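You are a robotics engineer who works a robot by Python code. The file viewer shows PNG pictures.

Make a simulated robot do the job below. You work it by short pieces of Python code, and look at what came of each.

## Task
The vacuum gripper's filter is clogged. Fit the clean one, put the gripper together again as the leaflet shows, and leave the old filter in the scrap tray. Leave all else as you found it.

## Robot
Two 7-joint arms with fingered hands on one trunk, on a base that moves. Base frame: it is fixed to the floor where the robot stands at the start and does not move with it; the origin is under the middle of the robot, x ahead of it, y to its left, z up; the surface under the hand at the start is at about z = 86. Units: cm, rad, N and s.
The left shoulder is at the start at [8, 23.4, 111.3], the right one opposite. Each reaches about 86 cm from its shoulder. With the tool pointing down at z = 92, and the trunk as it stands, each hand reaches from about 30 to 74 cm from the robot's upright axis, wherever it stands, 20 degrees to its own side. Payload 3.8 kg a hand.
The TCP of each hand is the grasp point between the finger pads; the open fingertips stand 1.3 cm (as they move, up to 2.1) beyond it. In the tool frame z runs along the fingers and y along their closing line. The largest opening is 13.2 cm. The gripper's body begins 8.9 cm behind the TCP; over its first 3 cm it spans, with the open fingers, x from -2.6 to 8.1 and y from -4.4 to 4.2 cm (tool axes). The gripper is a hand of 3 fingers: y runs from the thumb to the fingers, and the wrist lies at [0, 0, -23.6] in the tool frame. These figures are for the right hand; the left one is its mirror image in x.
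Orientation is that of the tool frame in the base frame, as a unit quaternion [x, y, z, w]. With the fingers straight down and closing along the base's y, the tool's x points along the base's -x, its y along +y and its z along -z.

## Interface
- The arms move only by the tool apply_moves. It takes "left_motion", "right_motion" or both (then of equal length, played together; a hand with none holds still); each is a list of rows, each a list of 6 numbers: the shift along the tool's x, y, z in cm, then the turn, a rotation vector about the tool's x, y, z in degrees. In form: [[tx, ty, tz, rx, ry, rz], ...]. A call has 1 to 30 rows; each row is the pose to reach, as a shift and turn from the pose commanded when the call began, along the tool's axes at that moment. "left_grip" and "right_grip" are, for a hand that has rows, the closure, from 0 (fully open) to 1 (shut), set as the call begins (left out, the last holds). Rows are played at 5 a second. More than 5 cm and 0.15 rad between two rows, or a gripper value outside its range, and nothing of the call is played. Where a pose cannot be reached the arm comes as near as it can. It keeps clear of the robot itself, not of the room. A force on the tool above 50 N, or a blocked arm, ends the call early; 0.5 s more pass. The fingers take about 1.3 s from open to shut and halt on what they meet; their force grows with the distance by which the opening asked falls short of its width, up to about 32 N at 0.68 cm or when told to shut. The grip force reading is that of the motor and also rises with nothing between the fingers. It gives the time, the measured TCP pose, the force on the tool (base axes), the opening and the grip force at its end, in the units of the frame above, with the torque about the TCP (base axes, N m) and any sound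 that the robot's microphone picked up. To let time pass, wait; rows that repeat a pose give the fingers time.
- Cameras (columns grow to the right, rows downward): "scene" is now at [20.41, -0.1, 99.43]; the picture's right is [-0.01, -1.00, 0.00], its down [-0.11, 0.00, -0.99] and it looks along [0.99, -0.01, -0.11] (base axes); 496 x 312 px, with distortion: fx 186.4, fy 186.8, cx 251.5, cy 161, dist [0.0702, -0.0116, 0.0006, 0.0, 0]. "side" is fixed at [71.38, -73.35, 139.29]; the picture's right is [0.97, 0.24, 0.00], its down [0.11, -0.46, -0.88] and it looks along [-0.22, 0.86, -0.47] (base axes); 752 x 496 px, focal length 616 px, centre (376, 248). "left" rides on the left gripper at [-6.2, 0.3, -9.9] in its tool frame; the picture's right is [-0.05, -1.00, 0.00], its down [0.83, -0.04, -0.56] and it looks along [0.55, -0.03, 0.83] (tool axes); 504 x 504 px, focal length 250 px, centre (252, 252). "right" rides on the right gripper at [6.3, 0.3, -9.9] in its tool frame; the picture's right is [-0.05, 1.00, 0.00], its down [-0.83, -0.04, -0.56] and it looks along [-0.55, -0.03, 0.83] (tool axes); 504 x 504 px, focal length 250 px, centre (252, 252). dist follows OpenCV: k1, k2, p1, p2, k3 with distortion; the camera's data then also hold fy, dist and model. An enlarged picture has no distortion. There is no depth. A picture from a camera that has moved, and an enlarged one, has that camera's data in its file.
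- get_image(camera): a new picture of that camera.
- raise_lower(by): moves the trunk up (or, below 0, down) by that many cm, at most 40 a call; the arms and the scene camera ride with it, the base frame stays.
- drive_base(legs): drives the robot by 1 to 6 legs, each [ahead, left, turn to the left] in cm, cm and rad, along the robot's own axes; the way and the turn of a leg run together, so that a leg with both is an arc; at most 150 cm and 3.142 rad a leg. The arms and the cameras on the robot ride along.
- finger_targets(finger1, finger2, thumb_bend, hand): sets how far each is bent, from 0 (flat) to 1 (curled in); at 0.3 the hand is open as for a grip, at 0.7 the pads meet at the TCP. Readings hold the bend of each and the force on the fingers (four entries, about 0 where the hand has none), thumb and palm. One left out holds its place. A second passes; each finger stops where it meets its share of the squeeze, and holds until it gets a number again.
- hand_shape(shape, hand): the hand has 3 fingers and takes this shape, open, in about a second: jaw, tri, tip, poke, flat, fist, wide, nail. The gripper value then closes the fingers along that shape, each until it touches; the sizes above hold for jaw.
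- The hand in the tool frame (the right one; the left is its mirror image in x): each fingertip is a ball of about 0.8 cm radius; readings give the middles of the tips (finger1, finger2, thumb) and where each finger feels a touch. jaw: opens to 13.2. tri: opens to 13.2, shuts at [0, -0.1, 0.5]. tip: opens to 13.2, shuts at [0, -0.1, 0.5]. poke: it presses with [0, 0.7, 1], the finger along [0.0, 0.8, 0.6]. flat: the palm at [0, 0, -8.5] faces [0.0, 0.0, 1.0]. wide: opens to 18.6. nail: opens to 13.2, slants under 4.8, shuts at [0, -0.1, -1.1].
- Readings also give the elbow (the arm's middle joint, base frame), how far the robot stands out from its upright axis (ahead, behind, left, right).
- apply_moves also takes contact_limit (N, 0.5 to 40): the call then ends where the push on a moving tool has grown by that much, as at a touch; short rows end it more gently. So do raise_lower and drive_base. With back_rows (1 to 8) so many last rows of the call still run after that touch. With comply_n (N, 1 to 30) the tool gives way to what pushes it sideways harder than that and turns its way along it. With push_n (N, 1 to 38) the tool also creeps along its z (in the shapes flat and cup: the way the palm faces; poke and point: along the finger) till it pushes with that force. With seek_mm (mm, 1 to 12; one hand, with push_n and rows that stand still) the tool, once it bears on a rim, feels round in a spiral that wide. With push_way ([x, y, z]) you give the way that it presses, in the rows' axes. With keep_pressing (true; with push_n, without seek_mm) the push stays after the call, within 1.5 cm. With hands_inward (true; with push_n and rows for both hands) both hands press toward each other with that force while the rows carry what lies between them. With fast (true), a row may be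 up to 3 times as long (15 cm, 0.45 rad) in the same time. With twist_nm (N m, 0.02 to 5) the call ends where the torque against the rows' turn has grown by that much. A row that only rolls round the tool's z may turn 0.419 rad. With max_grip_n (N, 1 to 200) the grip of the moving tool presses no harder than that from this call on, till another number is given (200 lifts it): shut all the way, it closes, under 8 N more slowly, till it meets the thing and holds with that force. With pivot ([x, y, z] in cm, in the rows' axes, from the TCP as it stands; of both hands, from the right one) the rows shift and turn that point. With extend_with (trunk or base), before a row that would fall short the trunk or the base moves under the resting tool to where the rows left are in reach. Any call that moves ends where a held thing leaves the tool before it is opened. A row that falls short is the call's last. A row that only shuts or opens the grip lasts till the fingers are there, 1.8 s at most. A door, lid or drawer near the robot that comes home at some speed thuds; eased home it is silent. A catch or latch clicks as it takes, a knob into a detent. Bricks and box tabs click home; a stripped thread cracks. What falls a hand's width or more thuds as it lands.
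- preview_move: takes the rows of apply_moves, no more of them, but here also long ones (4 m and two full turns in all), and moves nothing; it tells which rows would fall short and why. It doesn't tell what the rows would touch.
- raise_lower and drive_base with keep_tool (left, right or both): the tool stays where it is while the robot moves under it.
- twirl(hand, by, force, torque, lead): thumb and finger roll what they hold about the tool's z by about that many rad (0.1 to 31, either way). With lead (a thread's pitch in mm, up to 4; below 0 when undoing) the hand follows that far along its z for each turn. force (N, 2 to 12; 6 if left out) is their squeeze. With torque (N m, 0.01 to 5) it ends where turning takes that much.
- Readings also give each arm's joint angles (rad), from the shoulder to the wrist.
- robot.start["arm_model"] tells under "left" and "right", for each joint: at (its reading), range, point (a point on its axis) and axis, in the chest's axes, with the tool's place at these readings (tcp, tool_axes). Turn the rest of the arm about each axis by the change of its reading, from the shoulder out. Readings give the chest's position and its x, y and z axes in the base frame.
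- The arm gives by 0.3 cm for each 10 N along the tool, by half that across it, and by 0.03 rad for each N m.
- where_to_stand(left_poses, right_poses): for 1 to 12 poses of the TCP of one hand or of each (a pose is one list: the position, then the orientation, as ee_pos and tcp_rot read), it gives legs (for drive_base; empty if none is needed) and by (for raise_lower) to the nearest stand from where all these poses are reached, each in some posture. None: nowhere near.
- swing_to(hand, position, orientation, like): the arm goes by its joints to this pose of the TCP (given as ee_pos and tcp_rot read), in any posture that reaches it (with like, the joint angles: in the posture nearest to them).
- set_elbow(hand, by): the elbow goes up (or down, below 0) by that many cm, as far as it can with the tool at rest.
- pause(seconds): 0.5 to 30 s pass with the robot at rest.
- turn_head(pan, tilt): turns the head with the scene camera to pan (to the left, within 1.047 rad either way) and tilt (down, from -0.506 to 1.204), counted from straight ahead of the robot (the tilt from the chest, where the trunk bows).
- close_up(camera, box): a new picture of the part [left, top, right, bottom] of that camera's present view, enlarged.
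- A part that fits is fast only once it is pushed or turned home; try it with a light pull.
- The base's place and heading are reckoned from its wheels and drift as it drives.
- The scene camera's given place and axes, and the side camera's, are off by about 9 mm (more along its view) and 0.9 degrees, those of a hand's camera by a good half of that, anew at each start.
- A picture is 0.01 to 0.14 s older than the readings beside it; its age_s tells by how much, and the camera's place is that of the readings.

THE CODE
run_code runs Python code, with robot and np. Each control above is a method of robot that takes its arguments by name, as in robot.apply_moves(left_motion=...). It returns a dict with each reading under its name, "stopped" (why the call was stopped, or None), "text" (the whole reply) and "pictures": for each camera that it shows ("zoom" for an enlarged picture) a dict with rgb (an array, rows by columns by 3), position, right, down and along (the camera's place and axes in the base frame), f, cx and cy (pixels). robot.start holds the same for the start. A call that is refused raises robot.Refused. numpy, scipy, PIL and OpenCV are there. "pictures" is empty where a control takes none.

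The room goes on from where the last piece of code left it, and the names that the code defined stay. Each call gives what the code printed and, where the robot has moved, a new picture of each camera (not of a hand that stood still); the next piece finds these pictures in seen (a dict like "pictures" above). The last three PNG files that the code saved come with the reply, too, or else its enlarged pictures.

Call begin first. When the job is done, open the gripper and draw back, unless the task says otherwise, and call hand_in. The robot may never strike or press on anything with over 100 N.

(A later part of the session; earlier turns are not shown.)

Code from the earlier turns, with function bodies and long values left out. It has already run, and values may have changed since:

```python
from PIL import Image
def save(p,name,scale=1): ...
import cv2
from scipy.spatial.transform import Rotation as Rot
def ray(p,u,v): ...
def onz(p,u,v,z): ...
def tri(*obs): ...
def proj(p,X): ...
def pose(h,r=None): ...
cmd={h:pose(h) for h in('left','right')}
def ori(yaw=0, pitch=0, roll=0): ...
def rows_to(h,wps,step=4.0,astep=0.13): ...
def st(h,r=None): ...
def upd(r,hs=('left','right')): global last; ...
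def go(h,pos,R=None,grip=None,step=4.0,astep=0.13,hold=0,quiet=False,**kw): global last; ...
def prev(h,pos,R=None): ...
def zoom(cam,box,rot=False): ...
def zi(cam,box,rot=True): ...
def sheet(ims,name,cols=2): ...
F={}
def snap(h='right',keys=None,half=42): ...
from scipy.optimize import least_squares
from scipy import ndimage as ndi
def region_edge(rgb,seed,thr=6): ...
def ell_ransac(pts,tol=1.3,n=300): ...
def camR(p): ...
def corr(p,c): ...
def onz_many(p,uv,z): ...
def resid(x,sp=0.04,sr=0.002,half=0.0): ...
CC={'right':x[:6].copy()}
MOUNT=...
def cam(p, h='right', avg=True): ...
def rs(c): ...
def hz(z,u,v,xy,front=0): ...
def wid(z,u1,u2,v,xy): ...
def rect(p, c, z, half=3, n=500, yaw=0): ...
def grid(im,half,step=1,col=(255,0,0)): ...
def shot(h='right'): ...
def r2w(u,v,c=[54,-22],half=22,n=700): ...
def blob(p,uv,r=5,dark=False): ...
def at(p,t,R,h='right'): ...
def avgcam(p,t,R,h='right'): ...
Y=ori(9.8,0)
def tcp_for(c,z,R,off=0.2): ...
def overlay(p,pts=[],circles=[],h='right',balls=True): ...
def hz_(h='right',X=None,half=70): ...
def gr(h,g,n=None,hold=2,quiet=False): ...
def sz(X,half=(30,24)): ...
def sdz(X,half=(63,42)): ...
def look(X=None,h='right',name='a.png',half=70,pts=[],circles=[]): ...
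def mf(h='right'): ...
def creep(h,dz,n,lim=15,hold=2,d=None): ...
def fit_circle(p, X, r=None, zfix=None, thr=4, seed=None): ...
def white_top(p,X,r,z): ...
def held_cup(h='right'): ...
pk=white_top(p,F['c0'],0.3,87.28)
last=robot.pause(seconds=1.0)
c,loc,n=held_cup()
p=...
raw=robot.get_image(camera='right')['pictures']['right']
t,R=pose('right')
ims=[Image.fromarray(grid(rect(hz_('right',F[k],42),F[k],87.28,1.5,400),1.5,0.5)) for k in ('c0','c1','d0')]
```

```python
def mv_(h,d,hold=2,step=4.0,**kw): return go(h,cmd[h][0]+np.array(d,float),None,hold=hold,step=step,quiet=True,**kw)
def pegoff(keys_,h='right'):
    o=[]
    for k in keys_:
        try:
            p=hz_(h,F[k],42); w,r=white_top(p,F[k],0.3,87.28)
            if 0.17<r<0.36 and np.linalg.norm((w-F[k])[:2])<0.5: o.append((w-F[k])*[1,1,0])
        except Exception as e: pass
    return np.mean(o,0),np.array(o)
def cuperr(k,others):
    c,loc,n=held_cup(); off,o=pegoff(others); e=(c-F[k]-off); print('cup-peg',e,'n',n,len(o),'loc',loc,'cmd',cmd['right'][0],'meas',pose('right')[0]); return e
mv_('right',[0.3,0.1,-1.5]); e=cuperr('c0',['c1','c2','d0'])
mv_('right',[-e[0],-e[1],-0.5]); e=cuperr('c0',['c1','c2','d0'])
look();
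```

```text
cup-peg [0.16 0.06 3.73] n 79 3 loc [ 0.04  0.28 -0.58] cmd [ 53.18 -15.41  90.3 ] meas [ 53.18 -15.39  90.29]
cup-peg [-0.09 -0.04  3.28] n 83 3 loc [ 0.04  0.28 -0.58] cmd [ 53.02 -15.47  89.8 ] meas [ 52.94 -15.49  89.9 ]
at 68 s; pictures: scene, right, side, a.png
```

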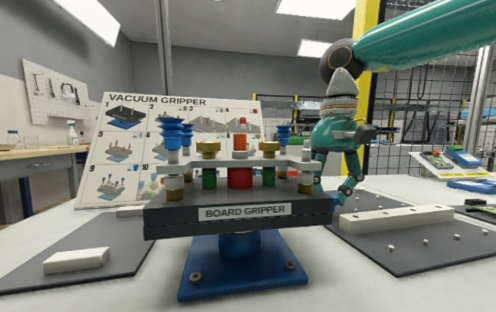

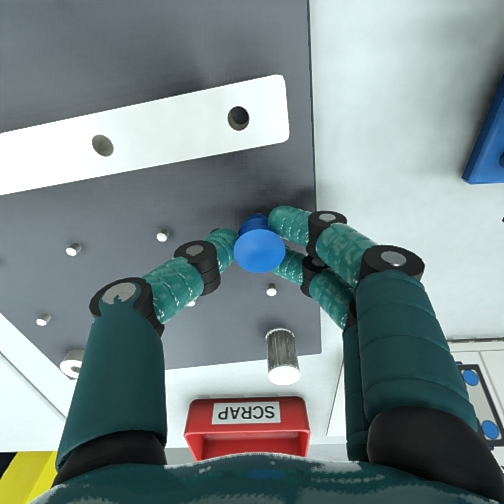

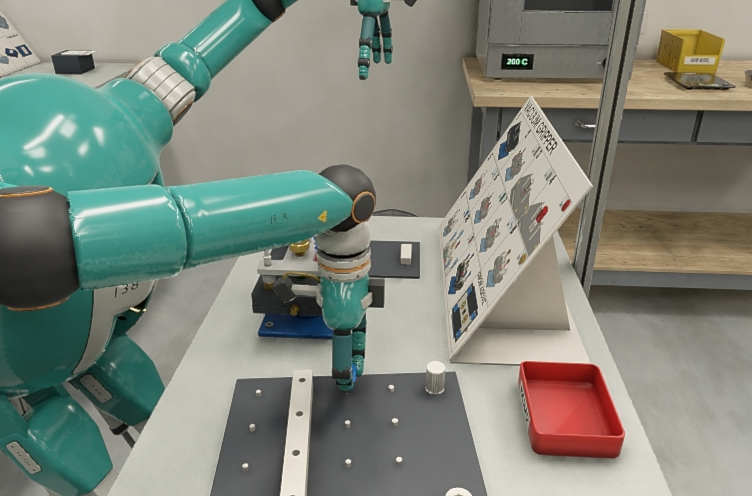

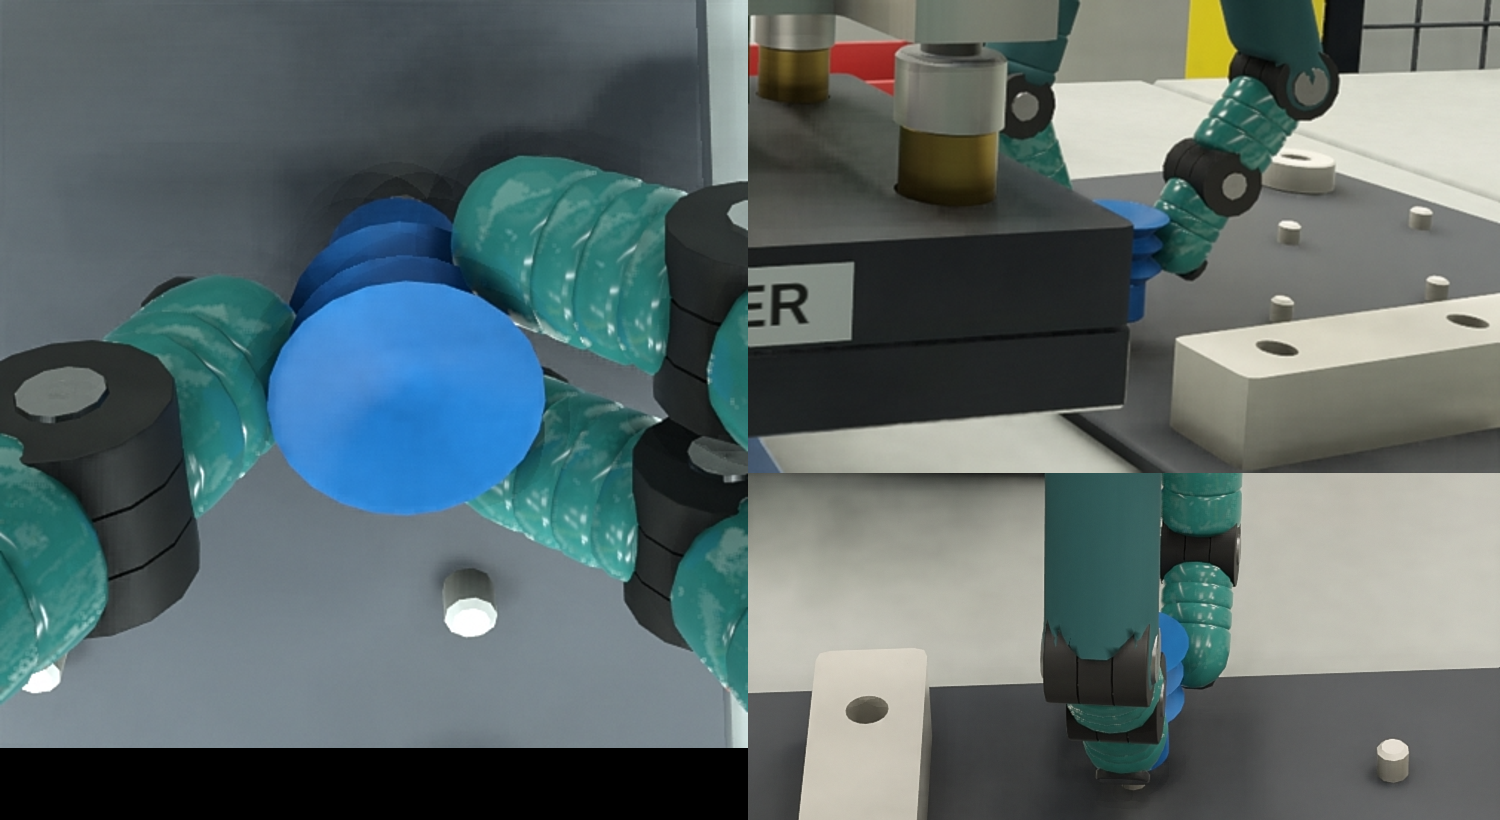

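```python
mv_('right',[0.06,0.03,-0.2])
creep('right',-0.15,9,lim=2.5)
e=cuperr('c0',['c1','c2','d0'])
look();
```

```text
z cmd 89.45 [ 53.09 -15.49  89.53] F [-0.33  0.02  0.27] op 1.45 gf 11.9  
  z cmd 89.30 [ 53.01 -15.4   89.51] F [-0.67 -0.06  1.81] op 1.46 gf 11.6  
  z cmd 89.15 [ 53.05 -15.57  89.26] F [-0.99  0.   -0.16] op 1.44 gf 12.3  
  z cmd 89.00 [ 53.17 -15.51  89.27] F [-1.52 -0.24  0.8 ] op 1.44 gf 11.8  
  z cmd 88.85 [ 53.01 -15.45  89.02] F [-0.82 -0.38  1.48] op 1.44 gf 11.8  
  z cmd 88.70 [ 53.   -15.45  88.99] F [-0.57 -0.77  3.91] op 1.45 gf 11.9  
cup-peg [0.06 0.04 2.31] n 85 3 loc [-0.    0.26 -0.58] cmd [ 53.08 -15.44  88.7 ] meas [ 53.   -15.45  88.99]
at 73 s; pictures: scene, right, side, a.png
```

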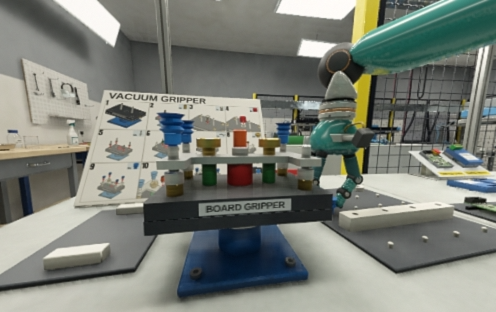

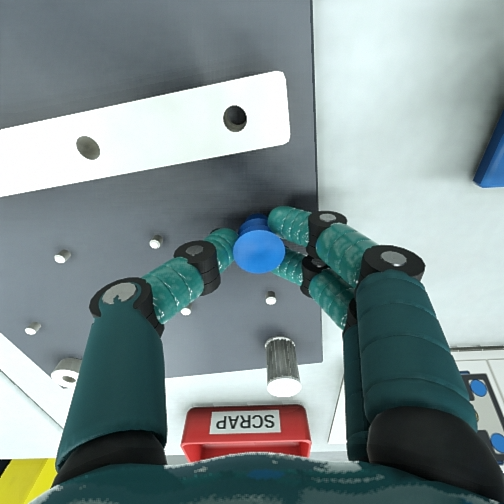

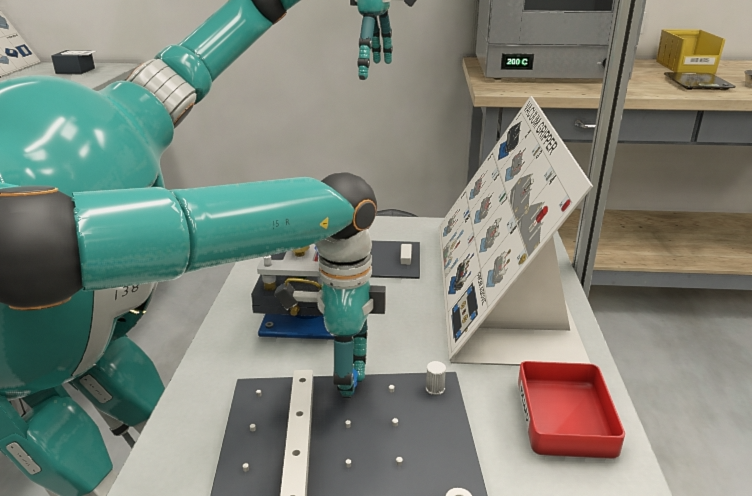

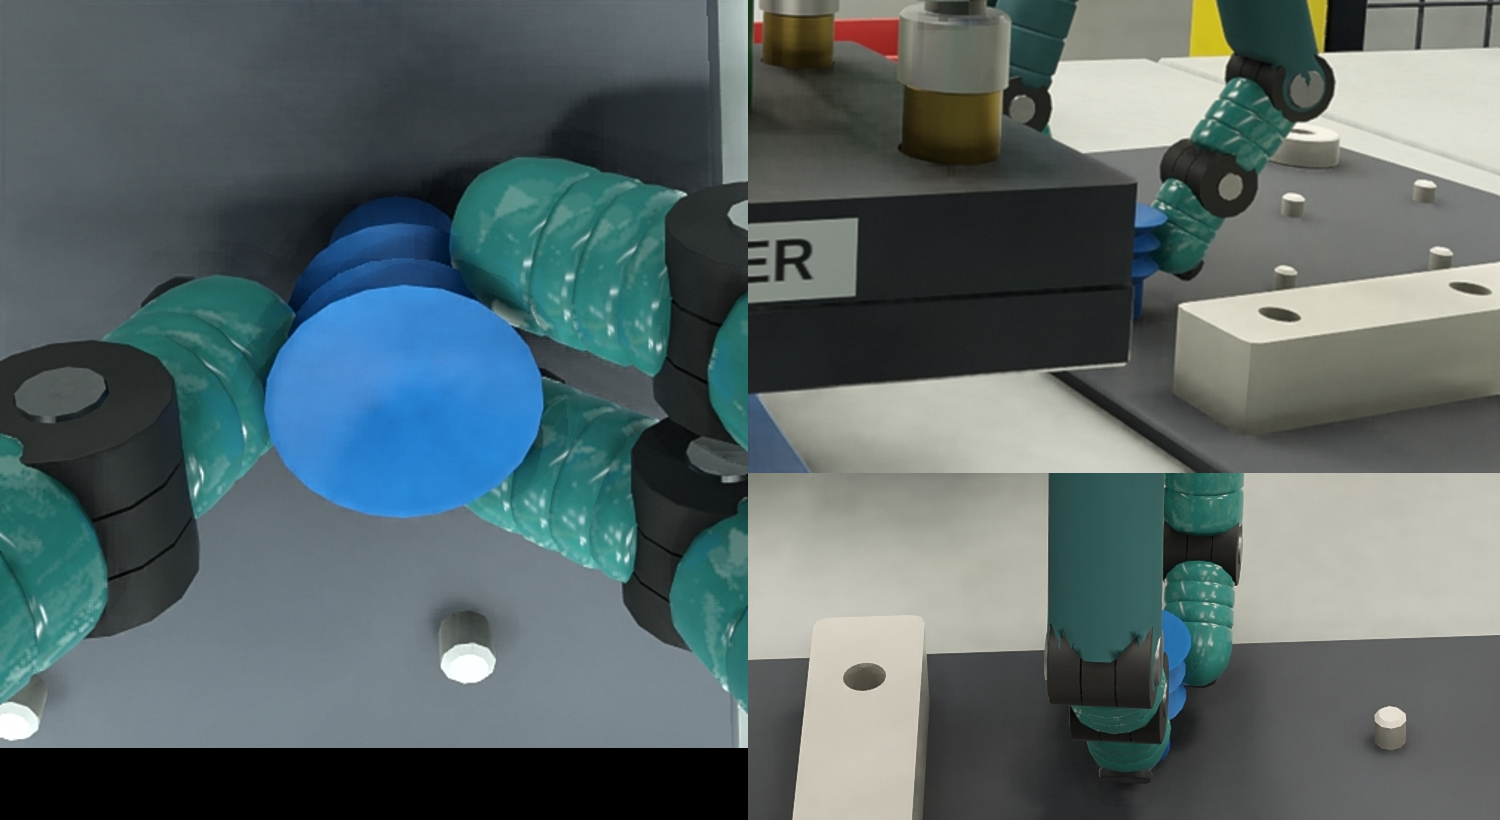

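```python
def est(h='right'):
    raw=robot.get_image(camera=h)['pictures'][h]; t,R=pose(h)
    return (raw['position']-R.apply(MOUNT[h][0])+t)/2
def arrive(h,pos,R,above=1.0,step=4.0):
    go(h,np.array(pos)+[0,0,above],R,hold=1,step=step,quiet=True)
    go(h,pos,R,hold=2,quiet=True)
def release(h,g,up=4):
    gr(h,g,hold=4,quiet=True); print('released: open',last[h+'_opening'],'F',mf(h))
    mv_(h,[0,0,up],step=1.0,hold=0)
def see_cup(X,zknown=True):
    p=hz_('right',X,42); c,r,n=fit_circle(p,X,r=1.237,zfix=X[2]); return c,r,n
def pull_cup(k,R=None):
    R=R or Y
    go('right',[*cmd['right'][0][:2],107],None,grip=0.68,quiet=True)
    arrive('right',tcp_for(F[k],105.5,R,0.25),R)
    c,r,n=see_cup(F[k]); off=(c-F[k])*[1,1,0]; print(k,'seen',c,r,n)
    assert n>50 and abs(r-1.237)<0.05 and np.linalg.norm(off)<0.4
    e=tcp_for(c,0,R,0.25)-est(); print('err',e[:2])
    mv_('right',[e[0]*0.6,e[1]*0.6,102.37-105.5],step=1.0,hold=1)
    gr('right',1.0,12,hold=5)
    assert 1.2<last['right_opening']<1.7
    ok=creep('right',0.25,6,lim=14)
    assert ok
    mv_('right',[0,0,3.5],step=1.5,hold=0)
    print(held_cup())
mv_('right',[0,0,0.08])
release('right',0.72)
print(see_cup(np.r_[F['c0'][:2],89.58]))
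pull_cup('cBR')
look();
```

```text
released: open 3.63 F [-0.59 -0.29  0.73]
(array([ 52.97, -15.22,  89.58]), np.float64(1.238290315058974), 88)
cBR seen [ 46.85  -5.04 102.98] 1.2347315744745175 85
err [0.21 0.12]
right t=83.7 pos [ 46.91  -5.49 102.44] ypr [9.64 0.11 0.01] F [0.2, -0.4, 0.4] M [0.05, -0.02, 0.01] open 1.48 gf 8.6 stop: None
   tips [[1.24, 1.65, 0.52], [-1.15, 1.66, 0.57], [0.02, -1.4, 0.39]] [4.2, 3.0, 0.0, 0.1, 7.8, 0.0]
  z cmd 102.62 [ 47.07  -5.24 102.7 ] F [-0.05 -0.34 -0.74] op 1.48 gf 7.8  
  z cmd 102.87 [ 47.    -5.47 102.82] F [-0.37 -0.34 -2.11] op 1.47 gf 12.1  
  z cmd 103.12 [ 47.01  -5.23 102.96] F [-0.4  -0.83 -7.17] op 1.37 gf 12.6  
  z cmd 103.37 [ 47.08  -5.31 103.31] F [ 0.19 -0.29  0.22] op 1.3 gf 8.5  ['heard: pop']
  z cmd 103.62 [ 46.97  -5.26 103.62] F [ 0.01  0.52 -0.12] op 1.38 gf 8.4  
  z cmd 103.87 [ 47.02  -5.3  103.9 ] F [ 0.13 -0.05 -0.69] op 1.38 gf 8.7  
(array([ 46.91,  -4.71, 108.  ]), array([-0.03,  0.47, -0.44]), 87)
at 89 s; pictures: scene, right, side, a.png
```

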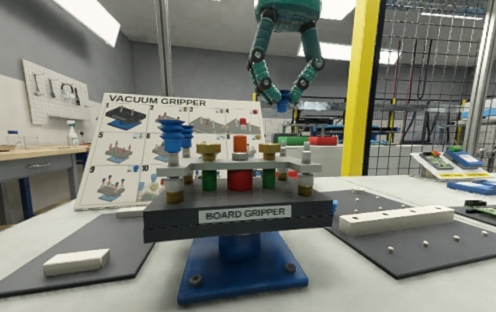

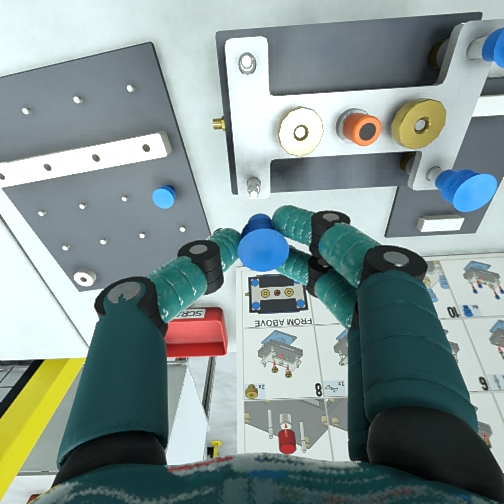

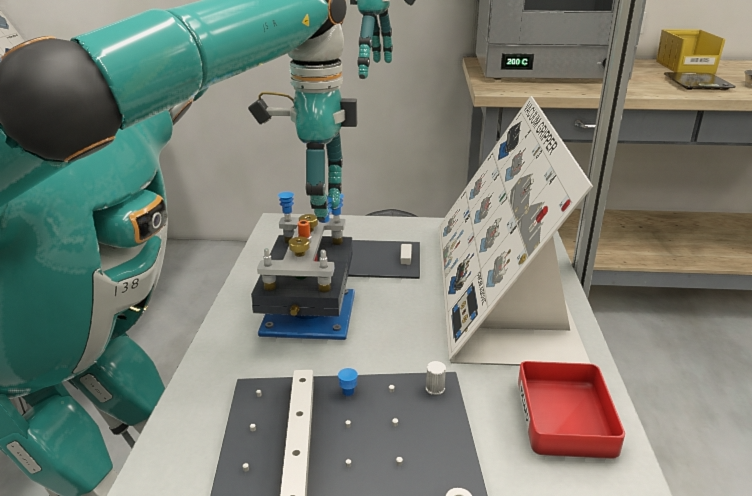

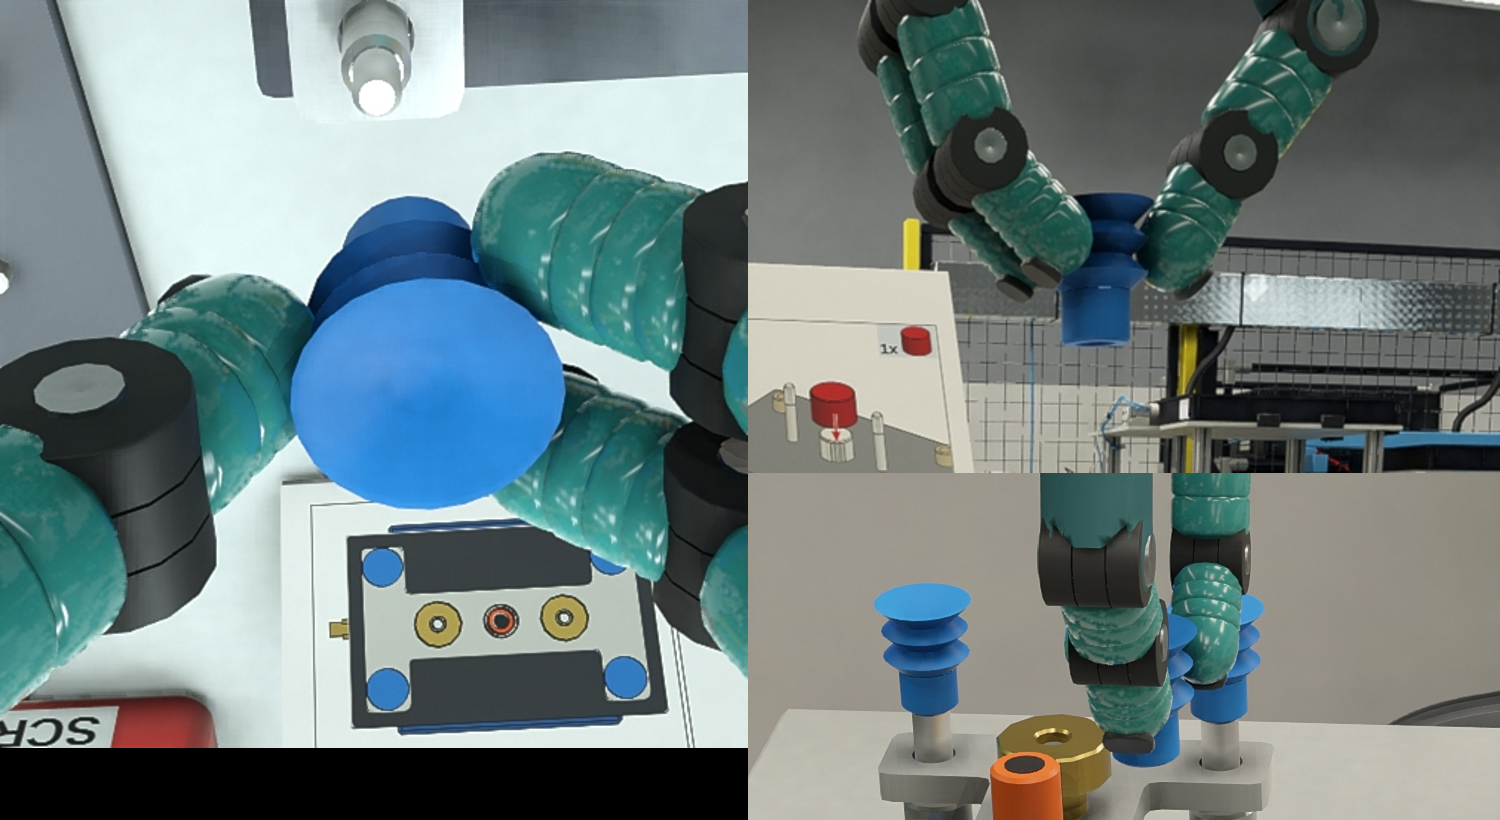

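```python
def toolcam(p,h='right'): return corr(at(p,[0,0,0],Rot.identity(),h),CC[h])
def t2w(p,X,h='right'):
    q=toolcam(p,h); return p['position']+camR(p).apply(camR(q).inv().apply(np.array(X)-q['position']))
def cup_bottom(loc,h='right',L=2.9,r=0.73):
    t,R=pose(h); X=np.array([loc[0],loc[1],loc[2]+L]); p=hz_(h,t+R.apply(X),42); q=toolcam(p,h)
    g=cv2.GaussianBlur(p['rgb'].astype(np.float32),(0,0),0.8); b=(g[...,2]-g[...,0])/(g.sum(2)+30)
    tl=(g[...,2]-g[...,1])/(g.sum(2)+30); pts=[]
    for a in np.radians(np.linspace(-62,62,32)):
        rr=np.linspace(0.35,1.15,161); W=X+np.outer(rr,[np.cos(a),np.sin(a),0]); uv=np.array([proj(q,w) for w in W])
        s=ndi.map_coordinates(tl,[uv[:,1],uv[:,0]],order=1); th=s[:10].mean()*0.55
        i=np.argmax(s<th)
        if s[:10].mean()>0.1 and i>10: pts.append(W[i])
    pts=np.array(pts); s=least_squares(lambda y:np.hypot(pts[:,0]-y[0],pts[:,1]-y[1])-r,X[:2],loss='soft_l1',f_scale=0.01)
    return np.r_[s.x,X[2]],len(pts),np.median(abs(s.fun))
c,loc,n=held_cup(); print(loc,cup_bottom(loc))
def peg_err(B,k,others,h='right'):
    # B: tool-frame point that must go on peg k
    off,o=pegoff(others,h); p=hz_(h,F[k],42); e=t2w(p,B,h)-F[k]-off
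    print('  err',e,len(o),'spread',o.std(0)[:2]); return e
def park_cup(k,others,R):
    c,loc,n=held_cup(); B,nb,rs_=cup_bottom(loc); print('rim',loc,'bottom',B,nb,rs_)
    assert np.linalg.norm((B-loc)[:2])<0.3
    tgt=F[k]-R.apply(B)
    go('right',[tgt[0],tgt[1],106],R,quiet=True)
    arrive('right',tgt+[0,0,1.2],R)
    for dz in (-0.5,-0.3):
        e=peg_err(B,k,others); mv_('right',[-e[0]*0.8,-e[1]*0.8,dz])
    e=peg_err(B,k,others); mv_('right',[-e[0]*0.6,-e[1]*0.6,0.15-e[2]])
    creep('right',-0.15,9,lim=3)
    e=peg_err(B,k,others)
    return e
e=park_cup('c2',['c1','c3','d1','d2','d3'],Y)
look();
```

```text
[-0.03  0.47 -0.44] (array([-0.09,  0.4 ,  2.46]), 32, np.float64(0.002425080726452089))
rim [-0.03  0.47 -0.44] bottom [-0.09  0.4   2.46] 32 0.0022792005910907687
  err [-0.3  -0.23  1.31] 3 spread [0.02 0.04]
  err [ 0.02 -0.01  0.84] 3 spread [0.01 0.02]
  err [ 0.12 -0.01  0.52] 3 spread [0.02 0.03]
  z cmd 89.61 [ 56.56 -27.02  89.71] F [-0.05  0.01 -0.04] op 1.34 gf 10.9  
  z cmd 89.46 [ 56.52 -27.09  89.62] F [-0.38 -0.25  1.5 ] op 1.35 gf 10.9  
  z cmd 89.31 [ 56.53 -27.13  89.4 ] F [-0.2  -0.46  0.16] op 1.33 gf 12.3  
  z cmd 89.16 [ 56.43 -27.07  89.34] F [-0.11 -1.45  1.14] op 1.33 gf 12.1  
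  z cmd 89.01 [ 56.49 -26.96  89.12] F [-0.27 -2.17  1.2 ] op 1.33 gf 12.0  
  z cmd 88.86 [ 56.51 -27.01  89.04] F [-0.69 -2.46  3.3 ] op 1.33 gf 11.5  
  err [ 0.03  0.06 -0.67] 4 spread [0.03 0.03]
at 100 s; pictures: scene, right, side, a.png
```

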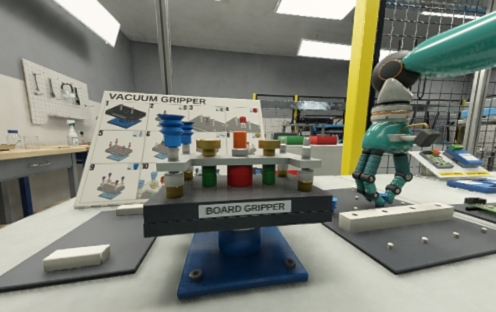

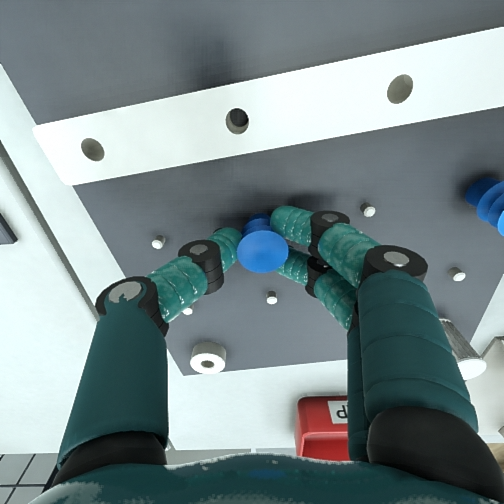

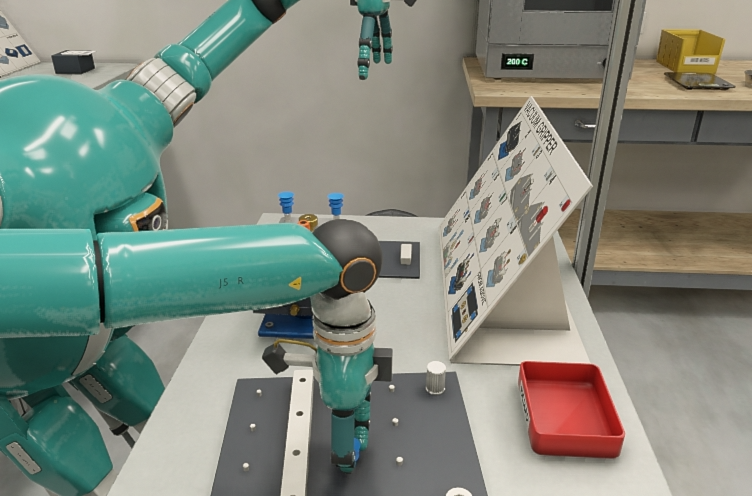

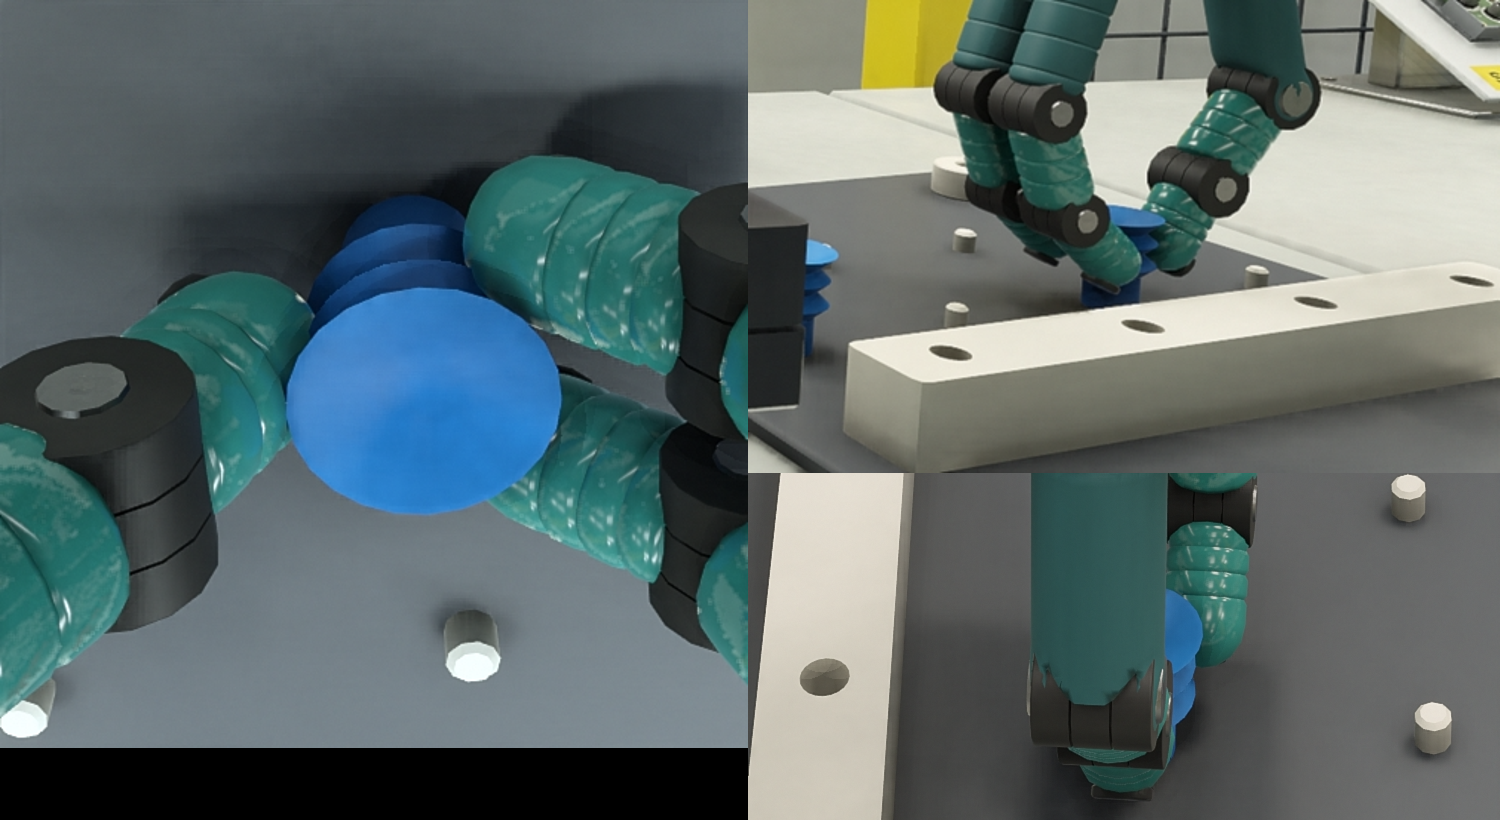

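```python
mv_('right',[0,-0.06,0.08])
release('right',0.72)
pull_cup('cBL')
Y2=ori(68,0)
e=park_cup('c1',['d0','d1','d2','c3','a0','a1','a2'],Y2)
look();
```

```text
released: open 3.82 F [-0.08 -0.17  0.21]
cBL seen [ 44.4    8.71 103.  ] 1.2245098075573113 90
err [-0.06  0.06]
right t=111.2 pos [ 44.38   8.5  102.44] ypr [9.64 0.11 0.01] F [-0.2, -0.4, 0.0] M [-0.01, 0.01, 0.01] open 1.49 gf 8.4 stop: None
   tips [[1.22, 1.67, 0.54], [-1.23, 1.7, 0.47], [-0.06, -1.42, 0.4]] [4.1, 2.9, 0.1, 0.0, 7.4, 0.0]
  z cmd 102.62 [ 44.48   8.35 102.77] F [-0.27 -0.13 -0.1 ] op 1.49 gf 9.6  
  z cmd 102.87 [ 44.48   8.41 102.89] F [-0.66  0.01 -2.96] op 1.45 gf 11.8  
  z cmd 103.12 [ 44.46   8.34 103.39] F [-0.6  -0.04 -3.37] op 1.46 gf 11.8  ['heard: pop']
  z cmd 103.37 [ 44.53   8.4  103.54] F [ 0.08  0.21 -0.33] op 1.46 gf 11.8  
  z cmd 103.62 [ 44.45   8.37 103.72] F [ 0.03 -0.02 -0.11] op 1.46 gf 12.0  
  z cmd 103.87 [ 44.48   8.44 104.06] F [-0.23 -0.05 -0.03] op 1.46 gf 11.7  
(array([ 44.56,   8.83, 107.87]), array([-0.11,  0.38, -0.4 ]), 87)
rim [-0.11  0.38 -0.4 ] bottom [-0.13  0.34  2.5 ] 32 0.002432372504524438
  err [ 0.07 -0.22  1.35] 5 spread [0.06 0.04]
  err [-0.06 -0.03  0.88] 5 spread [0.02 0.01]
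  err [-0.07 -0.02  0.56] 5 spread [0.02 0.03]
  z cmd 89.63 [ 54.99 -21.14  89.68] F [0.45 0.   0.01] op 1.45 gf 8.5  
  z cmd 89.48 [ 54.98 -21.14  89.58] F [-0.51 -0.2   0.35] op 1.45 gf 8.2  
  z cmd 89.33 [ 54.91 -21.14  89.5 ] F [ 0.18 -0.61 -0.22] op 1.45 gf 8.4  
  z cmd 89.18 [ 54.98 -21.05  89.31] F [ 0.03 -0.4   0.23] op 1.45 gf 8.9  
  z cmd 89.03 [ 54.93 -21.08  89.22] F [-0.24 -0.36  0.2 ] op 1.45 gf 8.1  
  z cmd 88.88 [ 54.93 -21.1   89.08] F [ 0.29 -0.37  1.65] op 1.44 gf 12.2  
  z cmd 88.73 [ 54.93 -21.1   89.04] F [-0.05 -0.38  4.25] op 1.51 gf 12.5  
  err [ 0.03  0.1  -0.78] 4 spread [0.04 0.03]
at 129 s; pictures: scene, right, side, a.png
```

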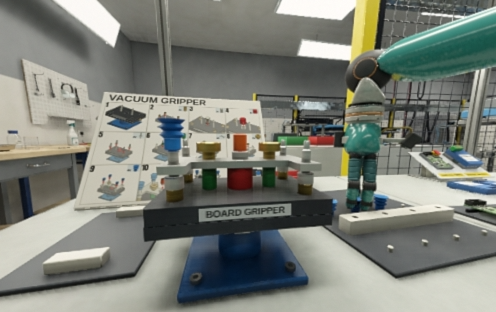

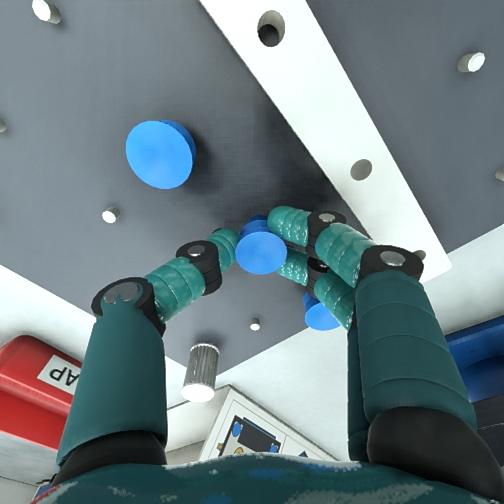

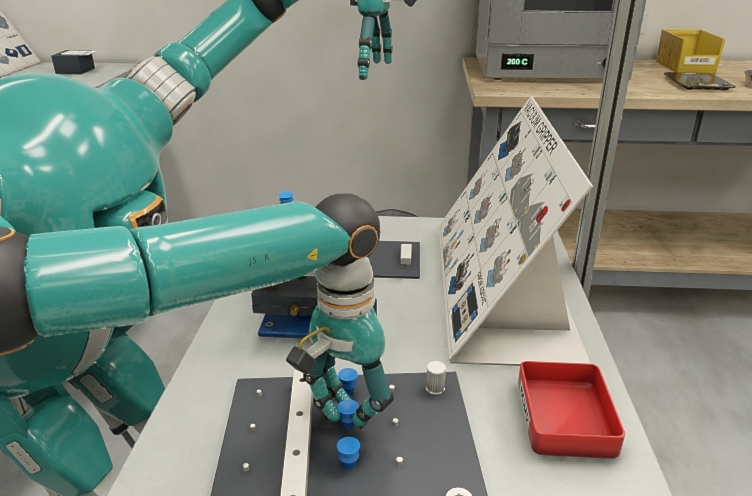

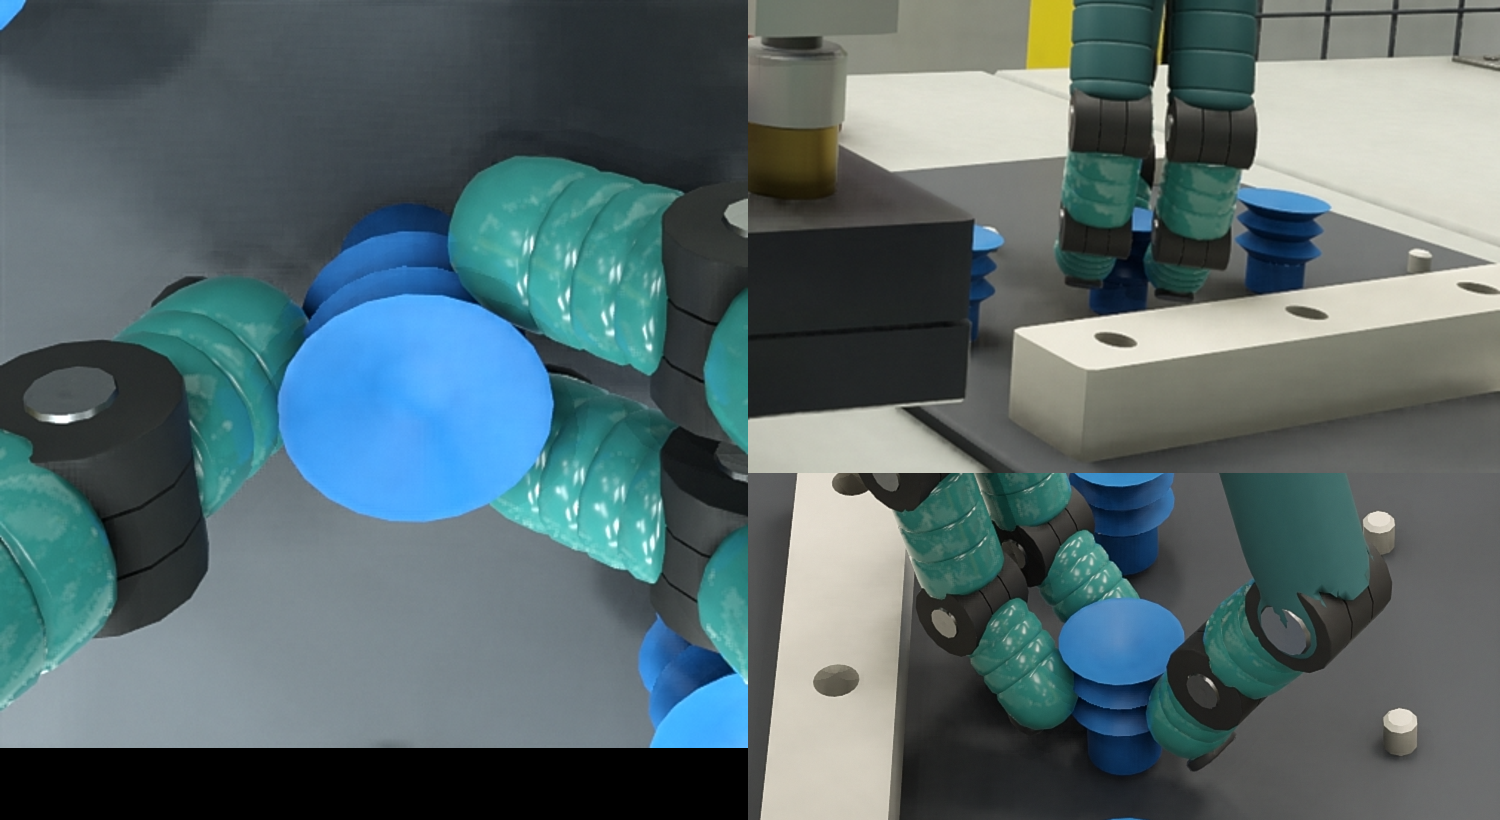

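```python
mv_('right',[0,0,0.1])
release('right',0.74)
pull_cup('cFL')
e=park_cup('c3',['d1','d2','d3','a1','a2','a3'],Y2)
look();
```

```text
released: open 3.38 F [ 0.   -0.42  0.97]
cFL seen [ 36.85   7.44 103.  ] 1.2290737659322704 89
err [-0.09 -0.06]
right t=140.0 pos [ 36.82   7.22 102.33] ypr [9.64 0.   0.  ] F [0.9, 0.4, 0.9] M [0.0, 0.0, -0.02] open 1.37 gf 12.5 stop: None
   tips [[1.2, 1.54, 0.52], [-1.2, 1.26, 0.51], [0.03, -1.6, 0.3]] [4.5, 5.7, 0.1, 0.1, 10.3, 0.0]
  z cmd 102.62 [ 36.95   7.17 102.72] F [-0.3   0.48 -0.57] op 1.38 gf 12.1  
  z cmd 102.87 [ 37.05   7.06 102.83] F [-0.03 -0.11 -4.79] op 1.37 gf 12.3  
  z cmd 103.12 [ 37.1    7.24 103.24] F [ 0.15 -0.38  0.06] op 1.38 gf 12.2  ['heard: pop']
  z cmd 103.37 [ 37.     7.22 103.55] F [-0.32 -0.08  0.15] op 1.38 gf 11.9  
  z cmd 103.62 [ 37.01   7.07 103.84] F [-0.04  0.33  0.64] op 1.38 gf 12.3  
  z cmd 103.87 [ 36.83   7.06 103.97] F [-0.2   0.05  0.29] op 1.38 gf 12.3  
(array([ 36.9 ,   7.3 , 108.26]), array([ 0.01,  0.23, -0.59]), 90)
rim [ 0.01  0.23 -0.59] bottom [-0.03  0.19  2.31] 32 0.0017728215177172935
  err [-0.23 -0.06  1.26] 5 spread [0.05 0.06]
  err [-0.01  0.08  0.71] 4 spread [0.05 0.09]
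  err [ 0.01 -0.21  0.61] 4 spread [0.04 0.03]
  z cmd 89.44 [ 58.32 -32.43  89.45] F [-0.07  0.11 -0.14] op 1.42 gf 11.8  
  z cmd 89.29 [ 58.21 -32.51  89.39] F [ 0.33 -0.1  -0.33] op 1.42 gf 11.6  
  z cmd 89.14 [ 58.32 -32.5   89.29] F [-0.13  0.09 -0.26] op 1.42 gf 12.0  
  z cmd 88.99 [ 58.22 -32.47  89.08] F [-1.3  -0.05  0.69] op 1.42 gf 12.3  
  z cmd 88.84 [ 58.22 -32.49  88.96] F [-0.75  0.8   0.98] op 1.42 gf 12.2  
  z cmd 88.69 [ 58.23 -32.49  88.91] F [-0.91 -0.4   1.99] op 1.41 gf 12.3  
  z cmd 88.54 [ 58.28 -32.51  88.85] F [-0.72 -0.5   5.16] op 1.46 gf 11.7  
  err [ 0.09 -0.13 -0.75] 3 spread [0.02 0.03]
at 157 s; pictures: scene, right, side, a.png
```

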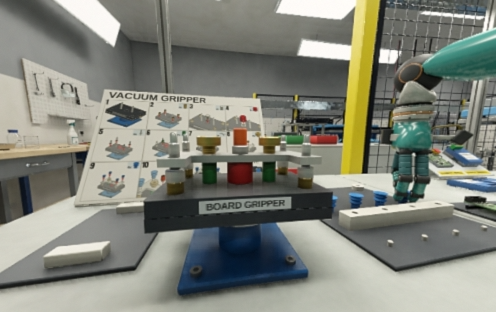

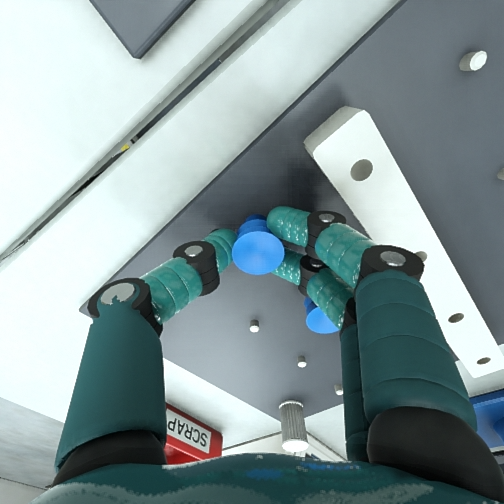

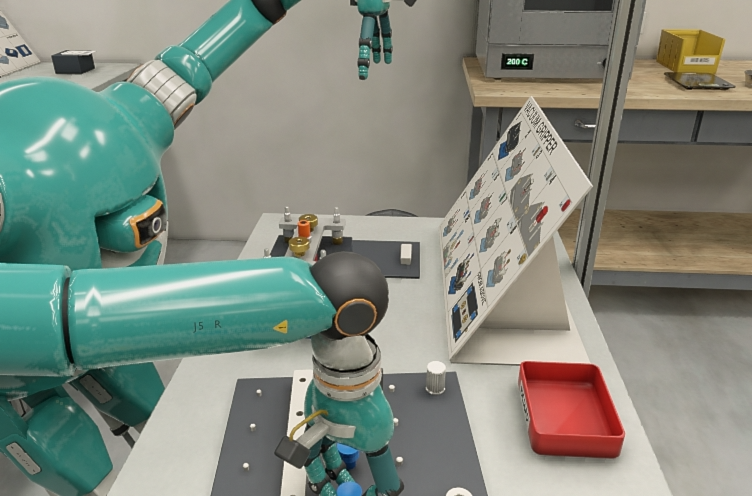

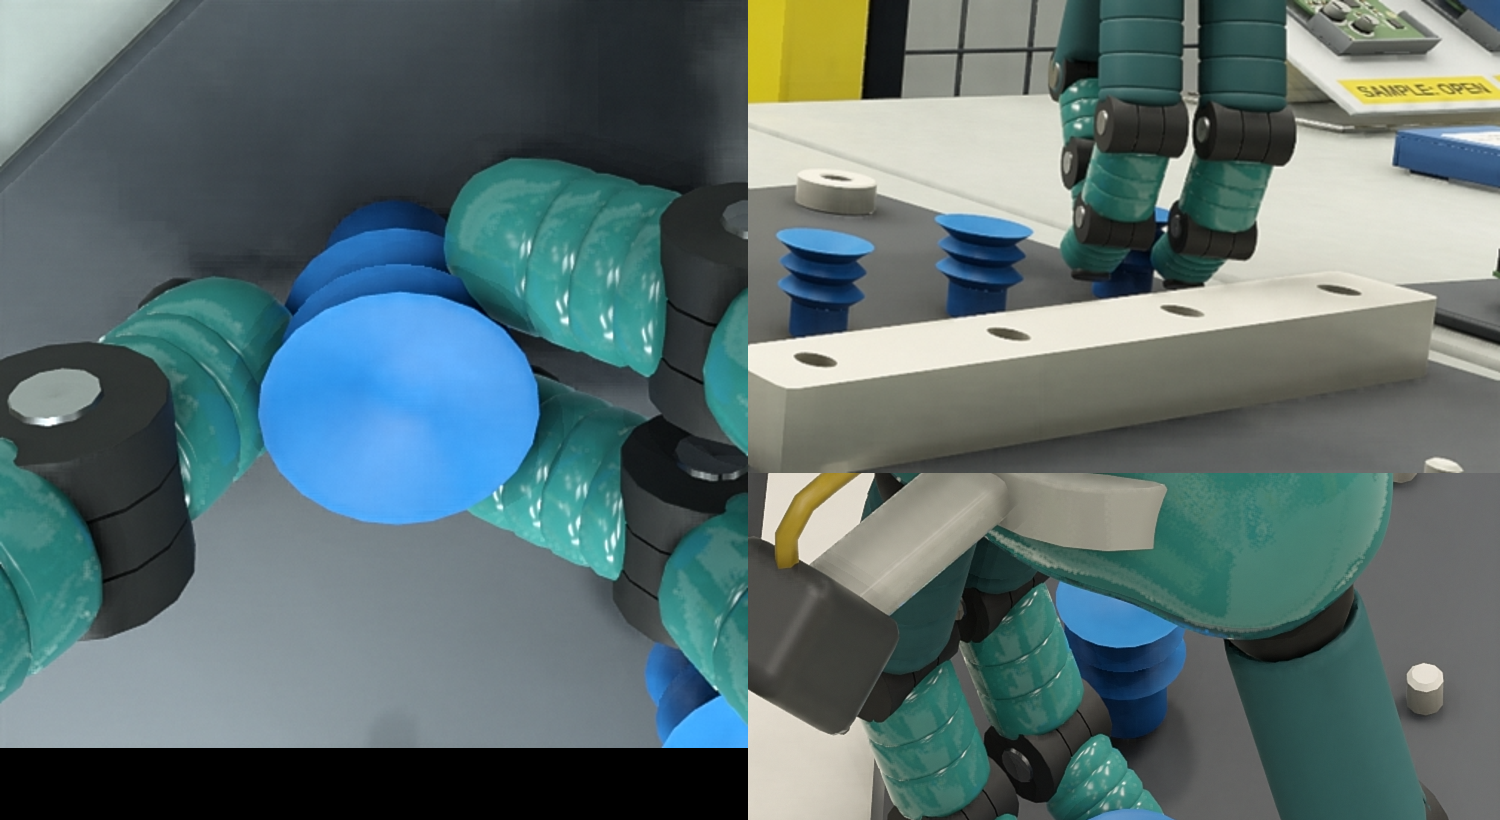

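```python
mv_('right',[0,0,0.12])
release('right',0.74,5)
go('right',[62,-29,96],ori(30,0),hold=2)
F['ring']=np.array([68.66,-29.28,87.84])
def dark_hole(X,h='right',thr=5,half=42):
    p=hz_(h,X,half); im=rect(p,X,X[2],1.2,241); g=im.astype(float).mean(2)
    m=ndi.binary_fill_holes(g<np.percentile(g,90)-45); lab,n=ndi.label(m)
    cs_=ndi.center_of_mass(m,lab,range(1,n+1)); ss=ndi.sum(m,lab,range(1,n+1))
    j=min([j for j in range(n) if ss[j]>500],key=lambda j:np.hypot(cs_[j][0]-120,cs_[j][1]-120))
    return np.array([X[0]+(120-cs_[j][0])*0.01,X[1]+(120-cs_[j][1])*0.01,X[2]]),np.sqrt(ss[j]/np.pi)*0.01,p
a,ra,pa=dark_hole(F['ring']); print(a,ra, pegoff(['d1','d2','d3']))
for R in (ori(0,0),ori(45,0),ori(100,0)): prev('right',[68.66,-29.28,89.5],R)
prev('right',[77,-14,92],ori(10,25))
go('right',[65,-26,96],ori(-40,0),hold=2)
b,rb,pb=dark_hole(F['ring']); print(b,rb,pegoff(['d1','d2','d3']))
print(tri((pa,*proj(pa,a)),(pb,*proj(pb,b))))
sheet([Image.fromarray(pa['rgb']),Image.fromarray(pb['rgb'])],'a.png')
```

```text
released: open 3.36 F [-0.16  0.02  0.69]
right t=163.0 pos [ 61.86 -28.94  96.08] ypr [30.02  0.13  0.39] F [0.5, 0.1, -0.3] M [0.01, 0.0, 0.01] open 3.36 gf 0.0 stop: None
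[ 68.66 -29.69  87.84] 1.0955742415837633 (array([0.08, 0.11, 0.  ]), array([[ 0.03,  0.07, -0.  ],
       [ 0.12,  0.16, -0.  ]]))
every row is in reach
right fingertips at the last pose, as now bent (base frame): [[67.5, -26.8, 89.1], [69.9, -26.8, 89.0], [68.7, -31.9, 89.2]]
every row is in reach
right fingertips at the last pose, as now bent (base frame): [[66.1, -28.4, 89.1], [67.8, -26.7, 89.0], [70.5, -31.1, 89.2]]
right hand would fall short: row 5 (row 5: joint 7 at its end (1 is at the shoulder); short by 0.5 cm and 0.052 rad; another posture of the arm reaches the last pose; with extend_with the robot looks for a place from which the rows are in reach)
right fingertips at the last pose, as now bent (base frame): [[66.4, -30.9, 89.1], [66.0, -28.5, 89.0], [71.2, -28.8, 89.2]]
every row is in reach
right fingertips at the last pose, as now bent (base frame): [[75.7, -11.7, 91.1], [77.9, -11.3, 92.1], [77.6, -16.5, 91.7]]
right t=165.6 pos [ 64.94 -26.1   96.13] ypr [-40.13   0.     0.  ] F [-0.9, -0.2, 1.1] M [-0.01, -0.01, 0.01] open 3.39 gf 0.1 stop: None
[ 68.79 -29.31  87.84] 0.555203830840875 (array([ 0.2, -0. ,  0. ]), array([[ 0.16, -0.01,  0.  ],
       [ 0.2 ,  0.  , -0.  ],
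       [ 0.26, -0.  , -0.  ]]))
(array([ 69.12, -29.6 ,  87.15]), [0.01, 0.01])
at 166 s; pictures: scene, right, side, a.png
```

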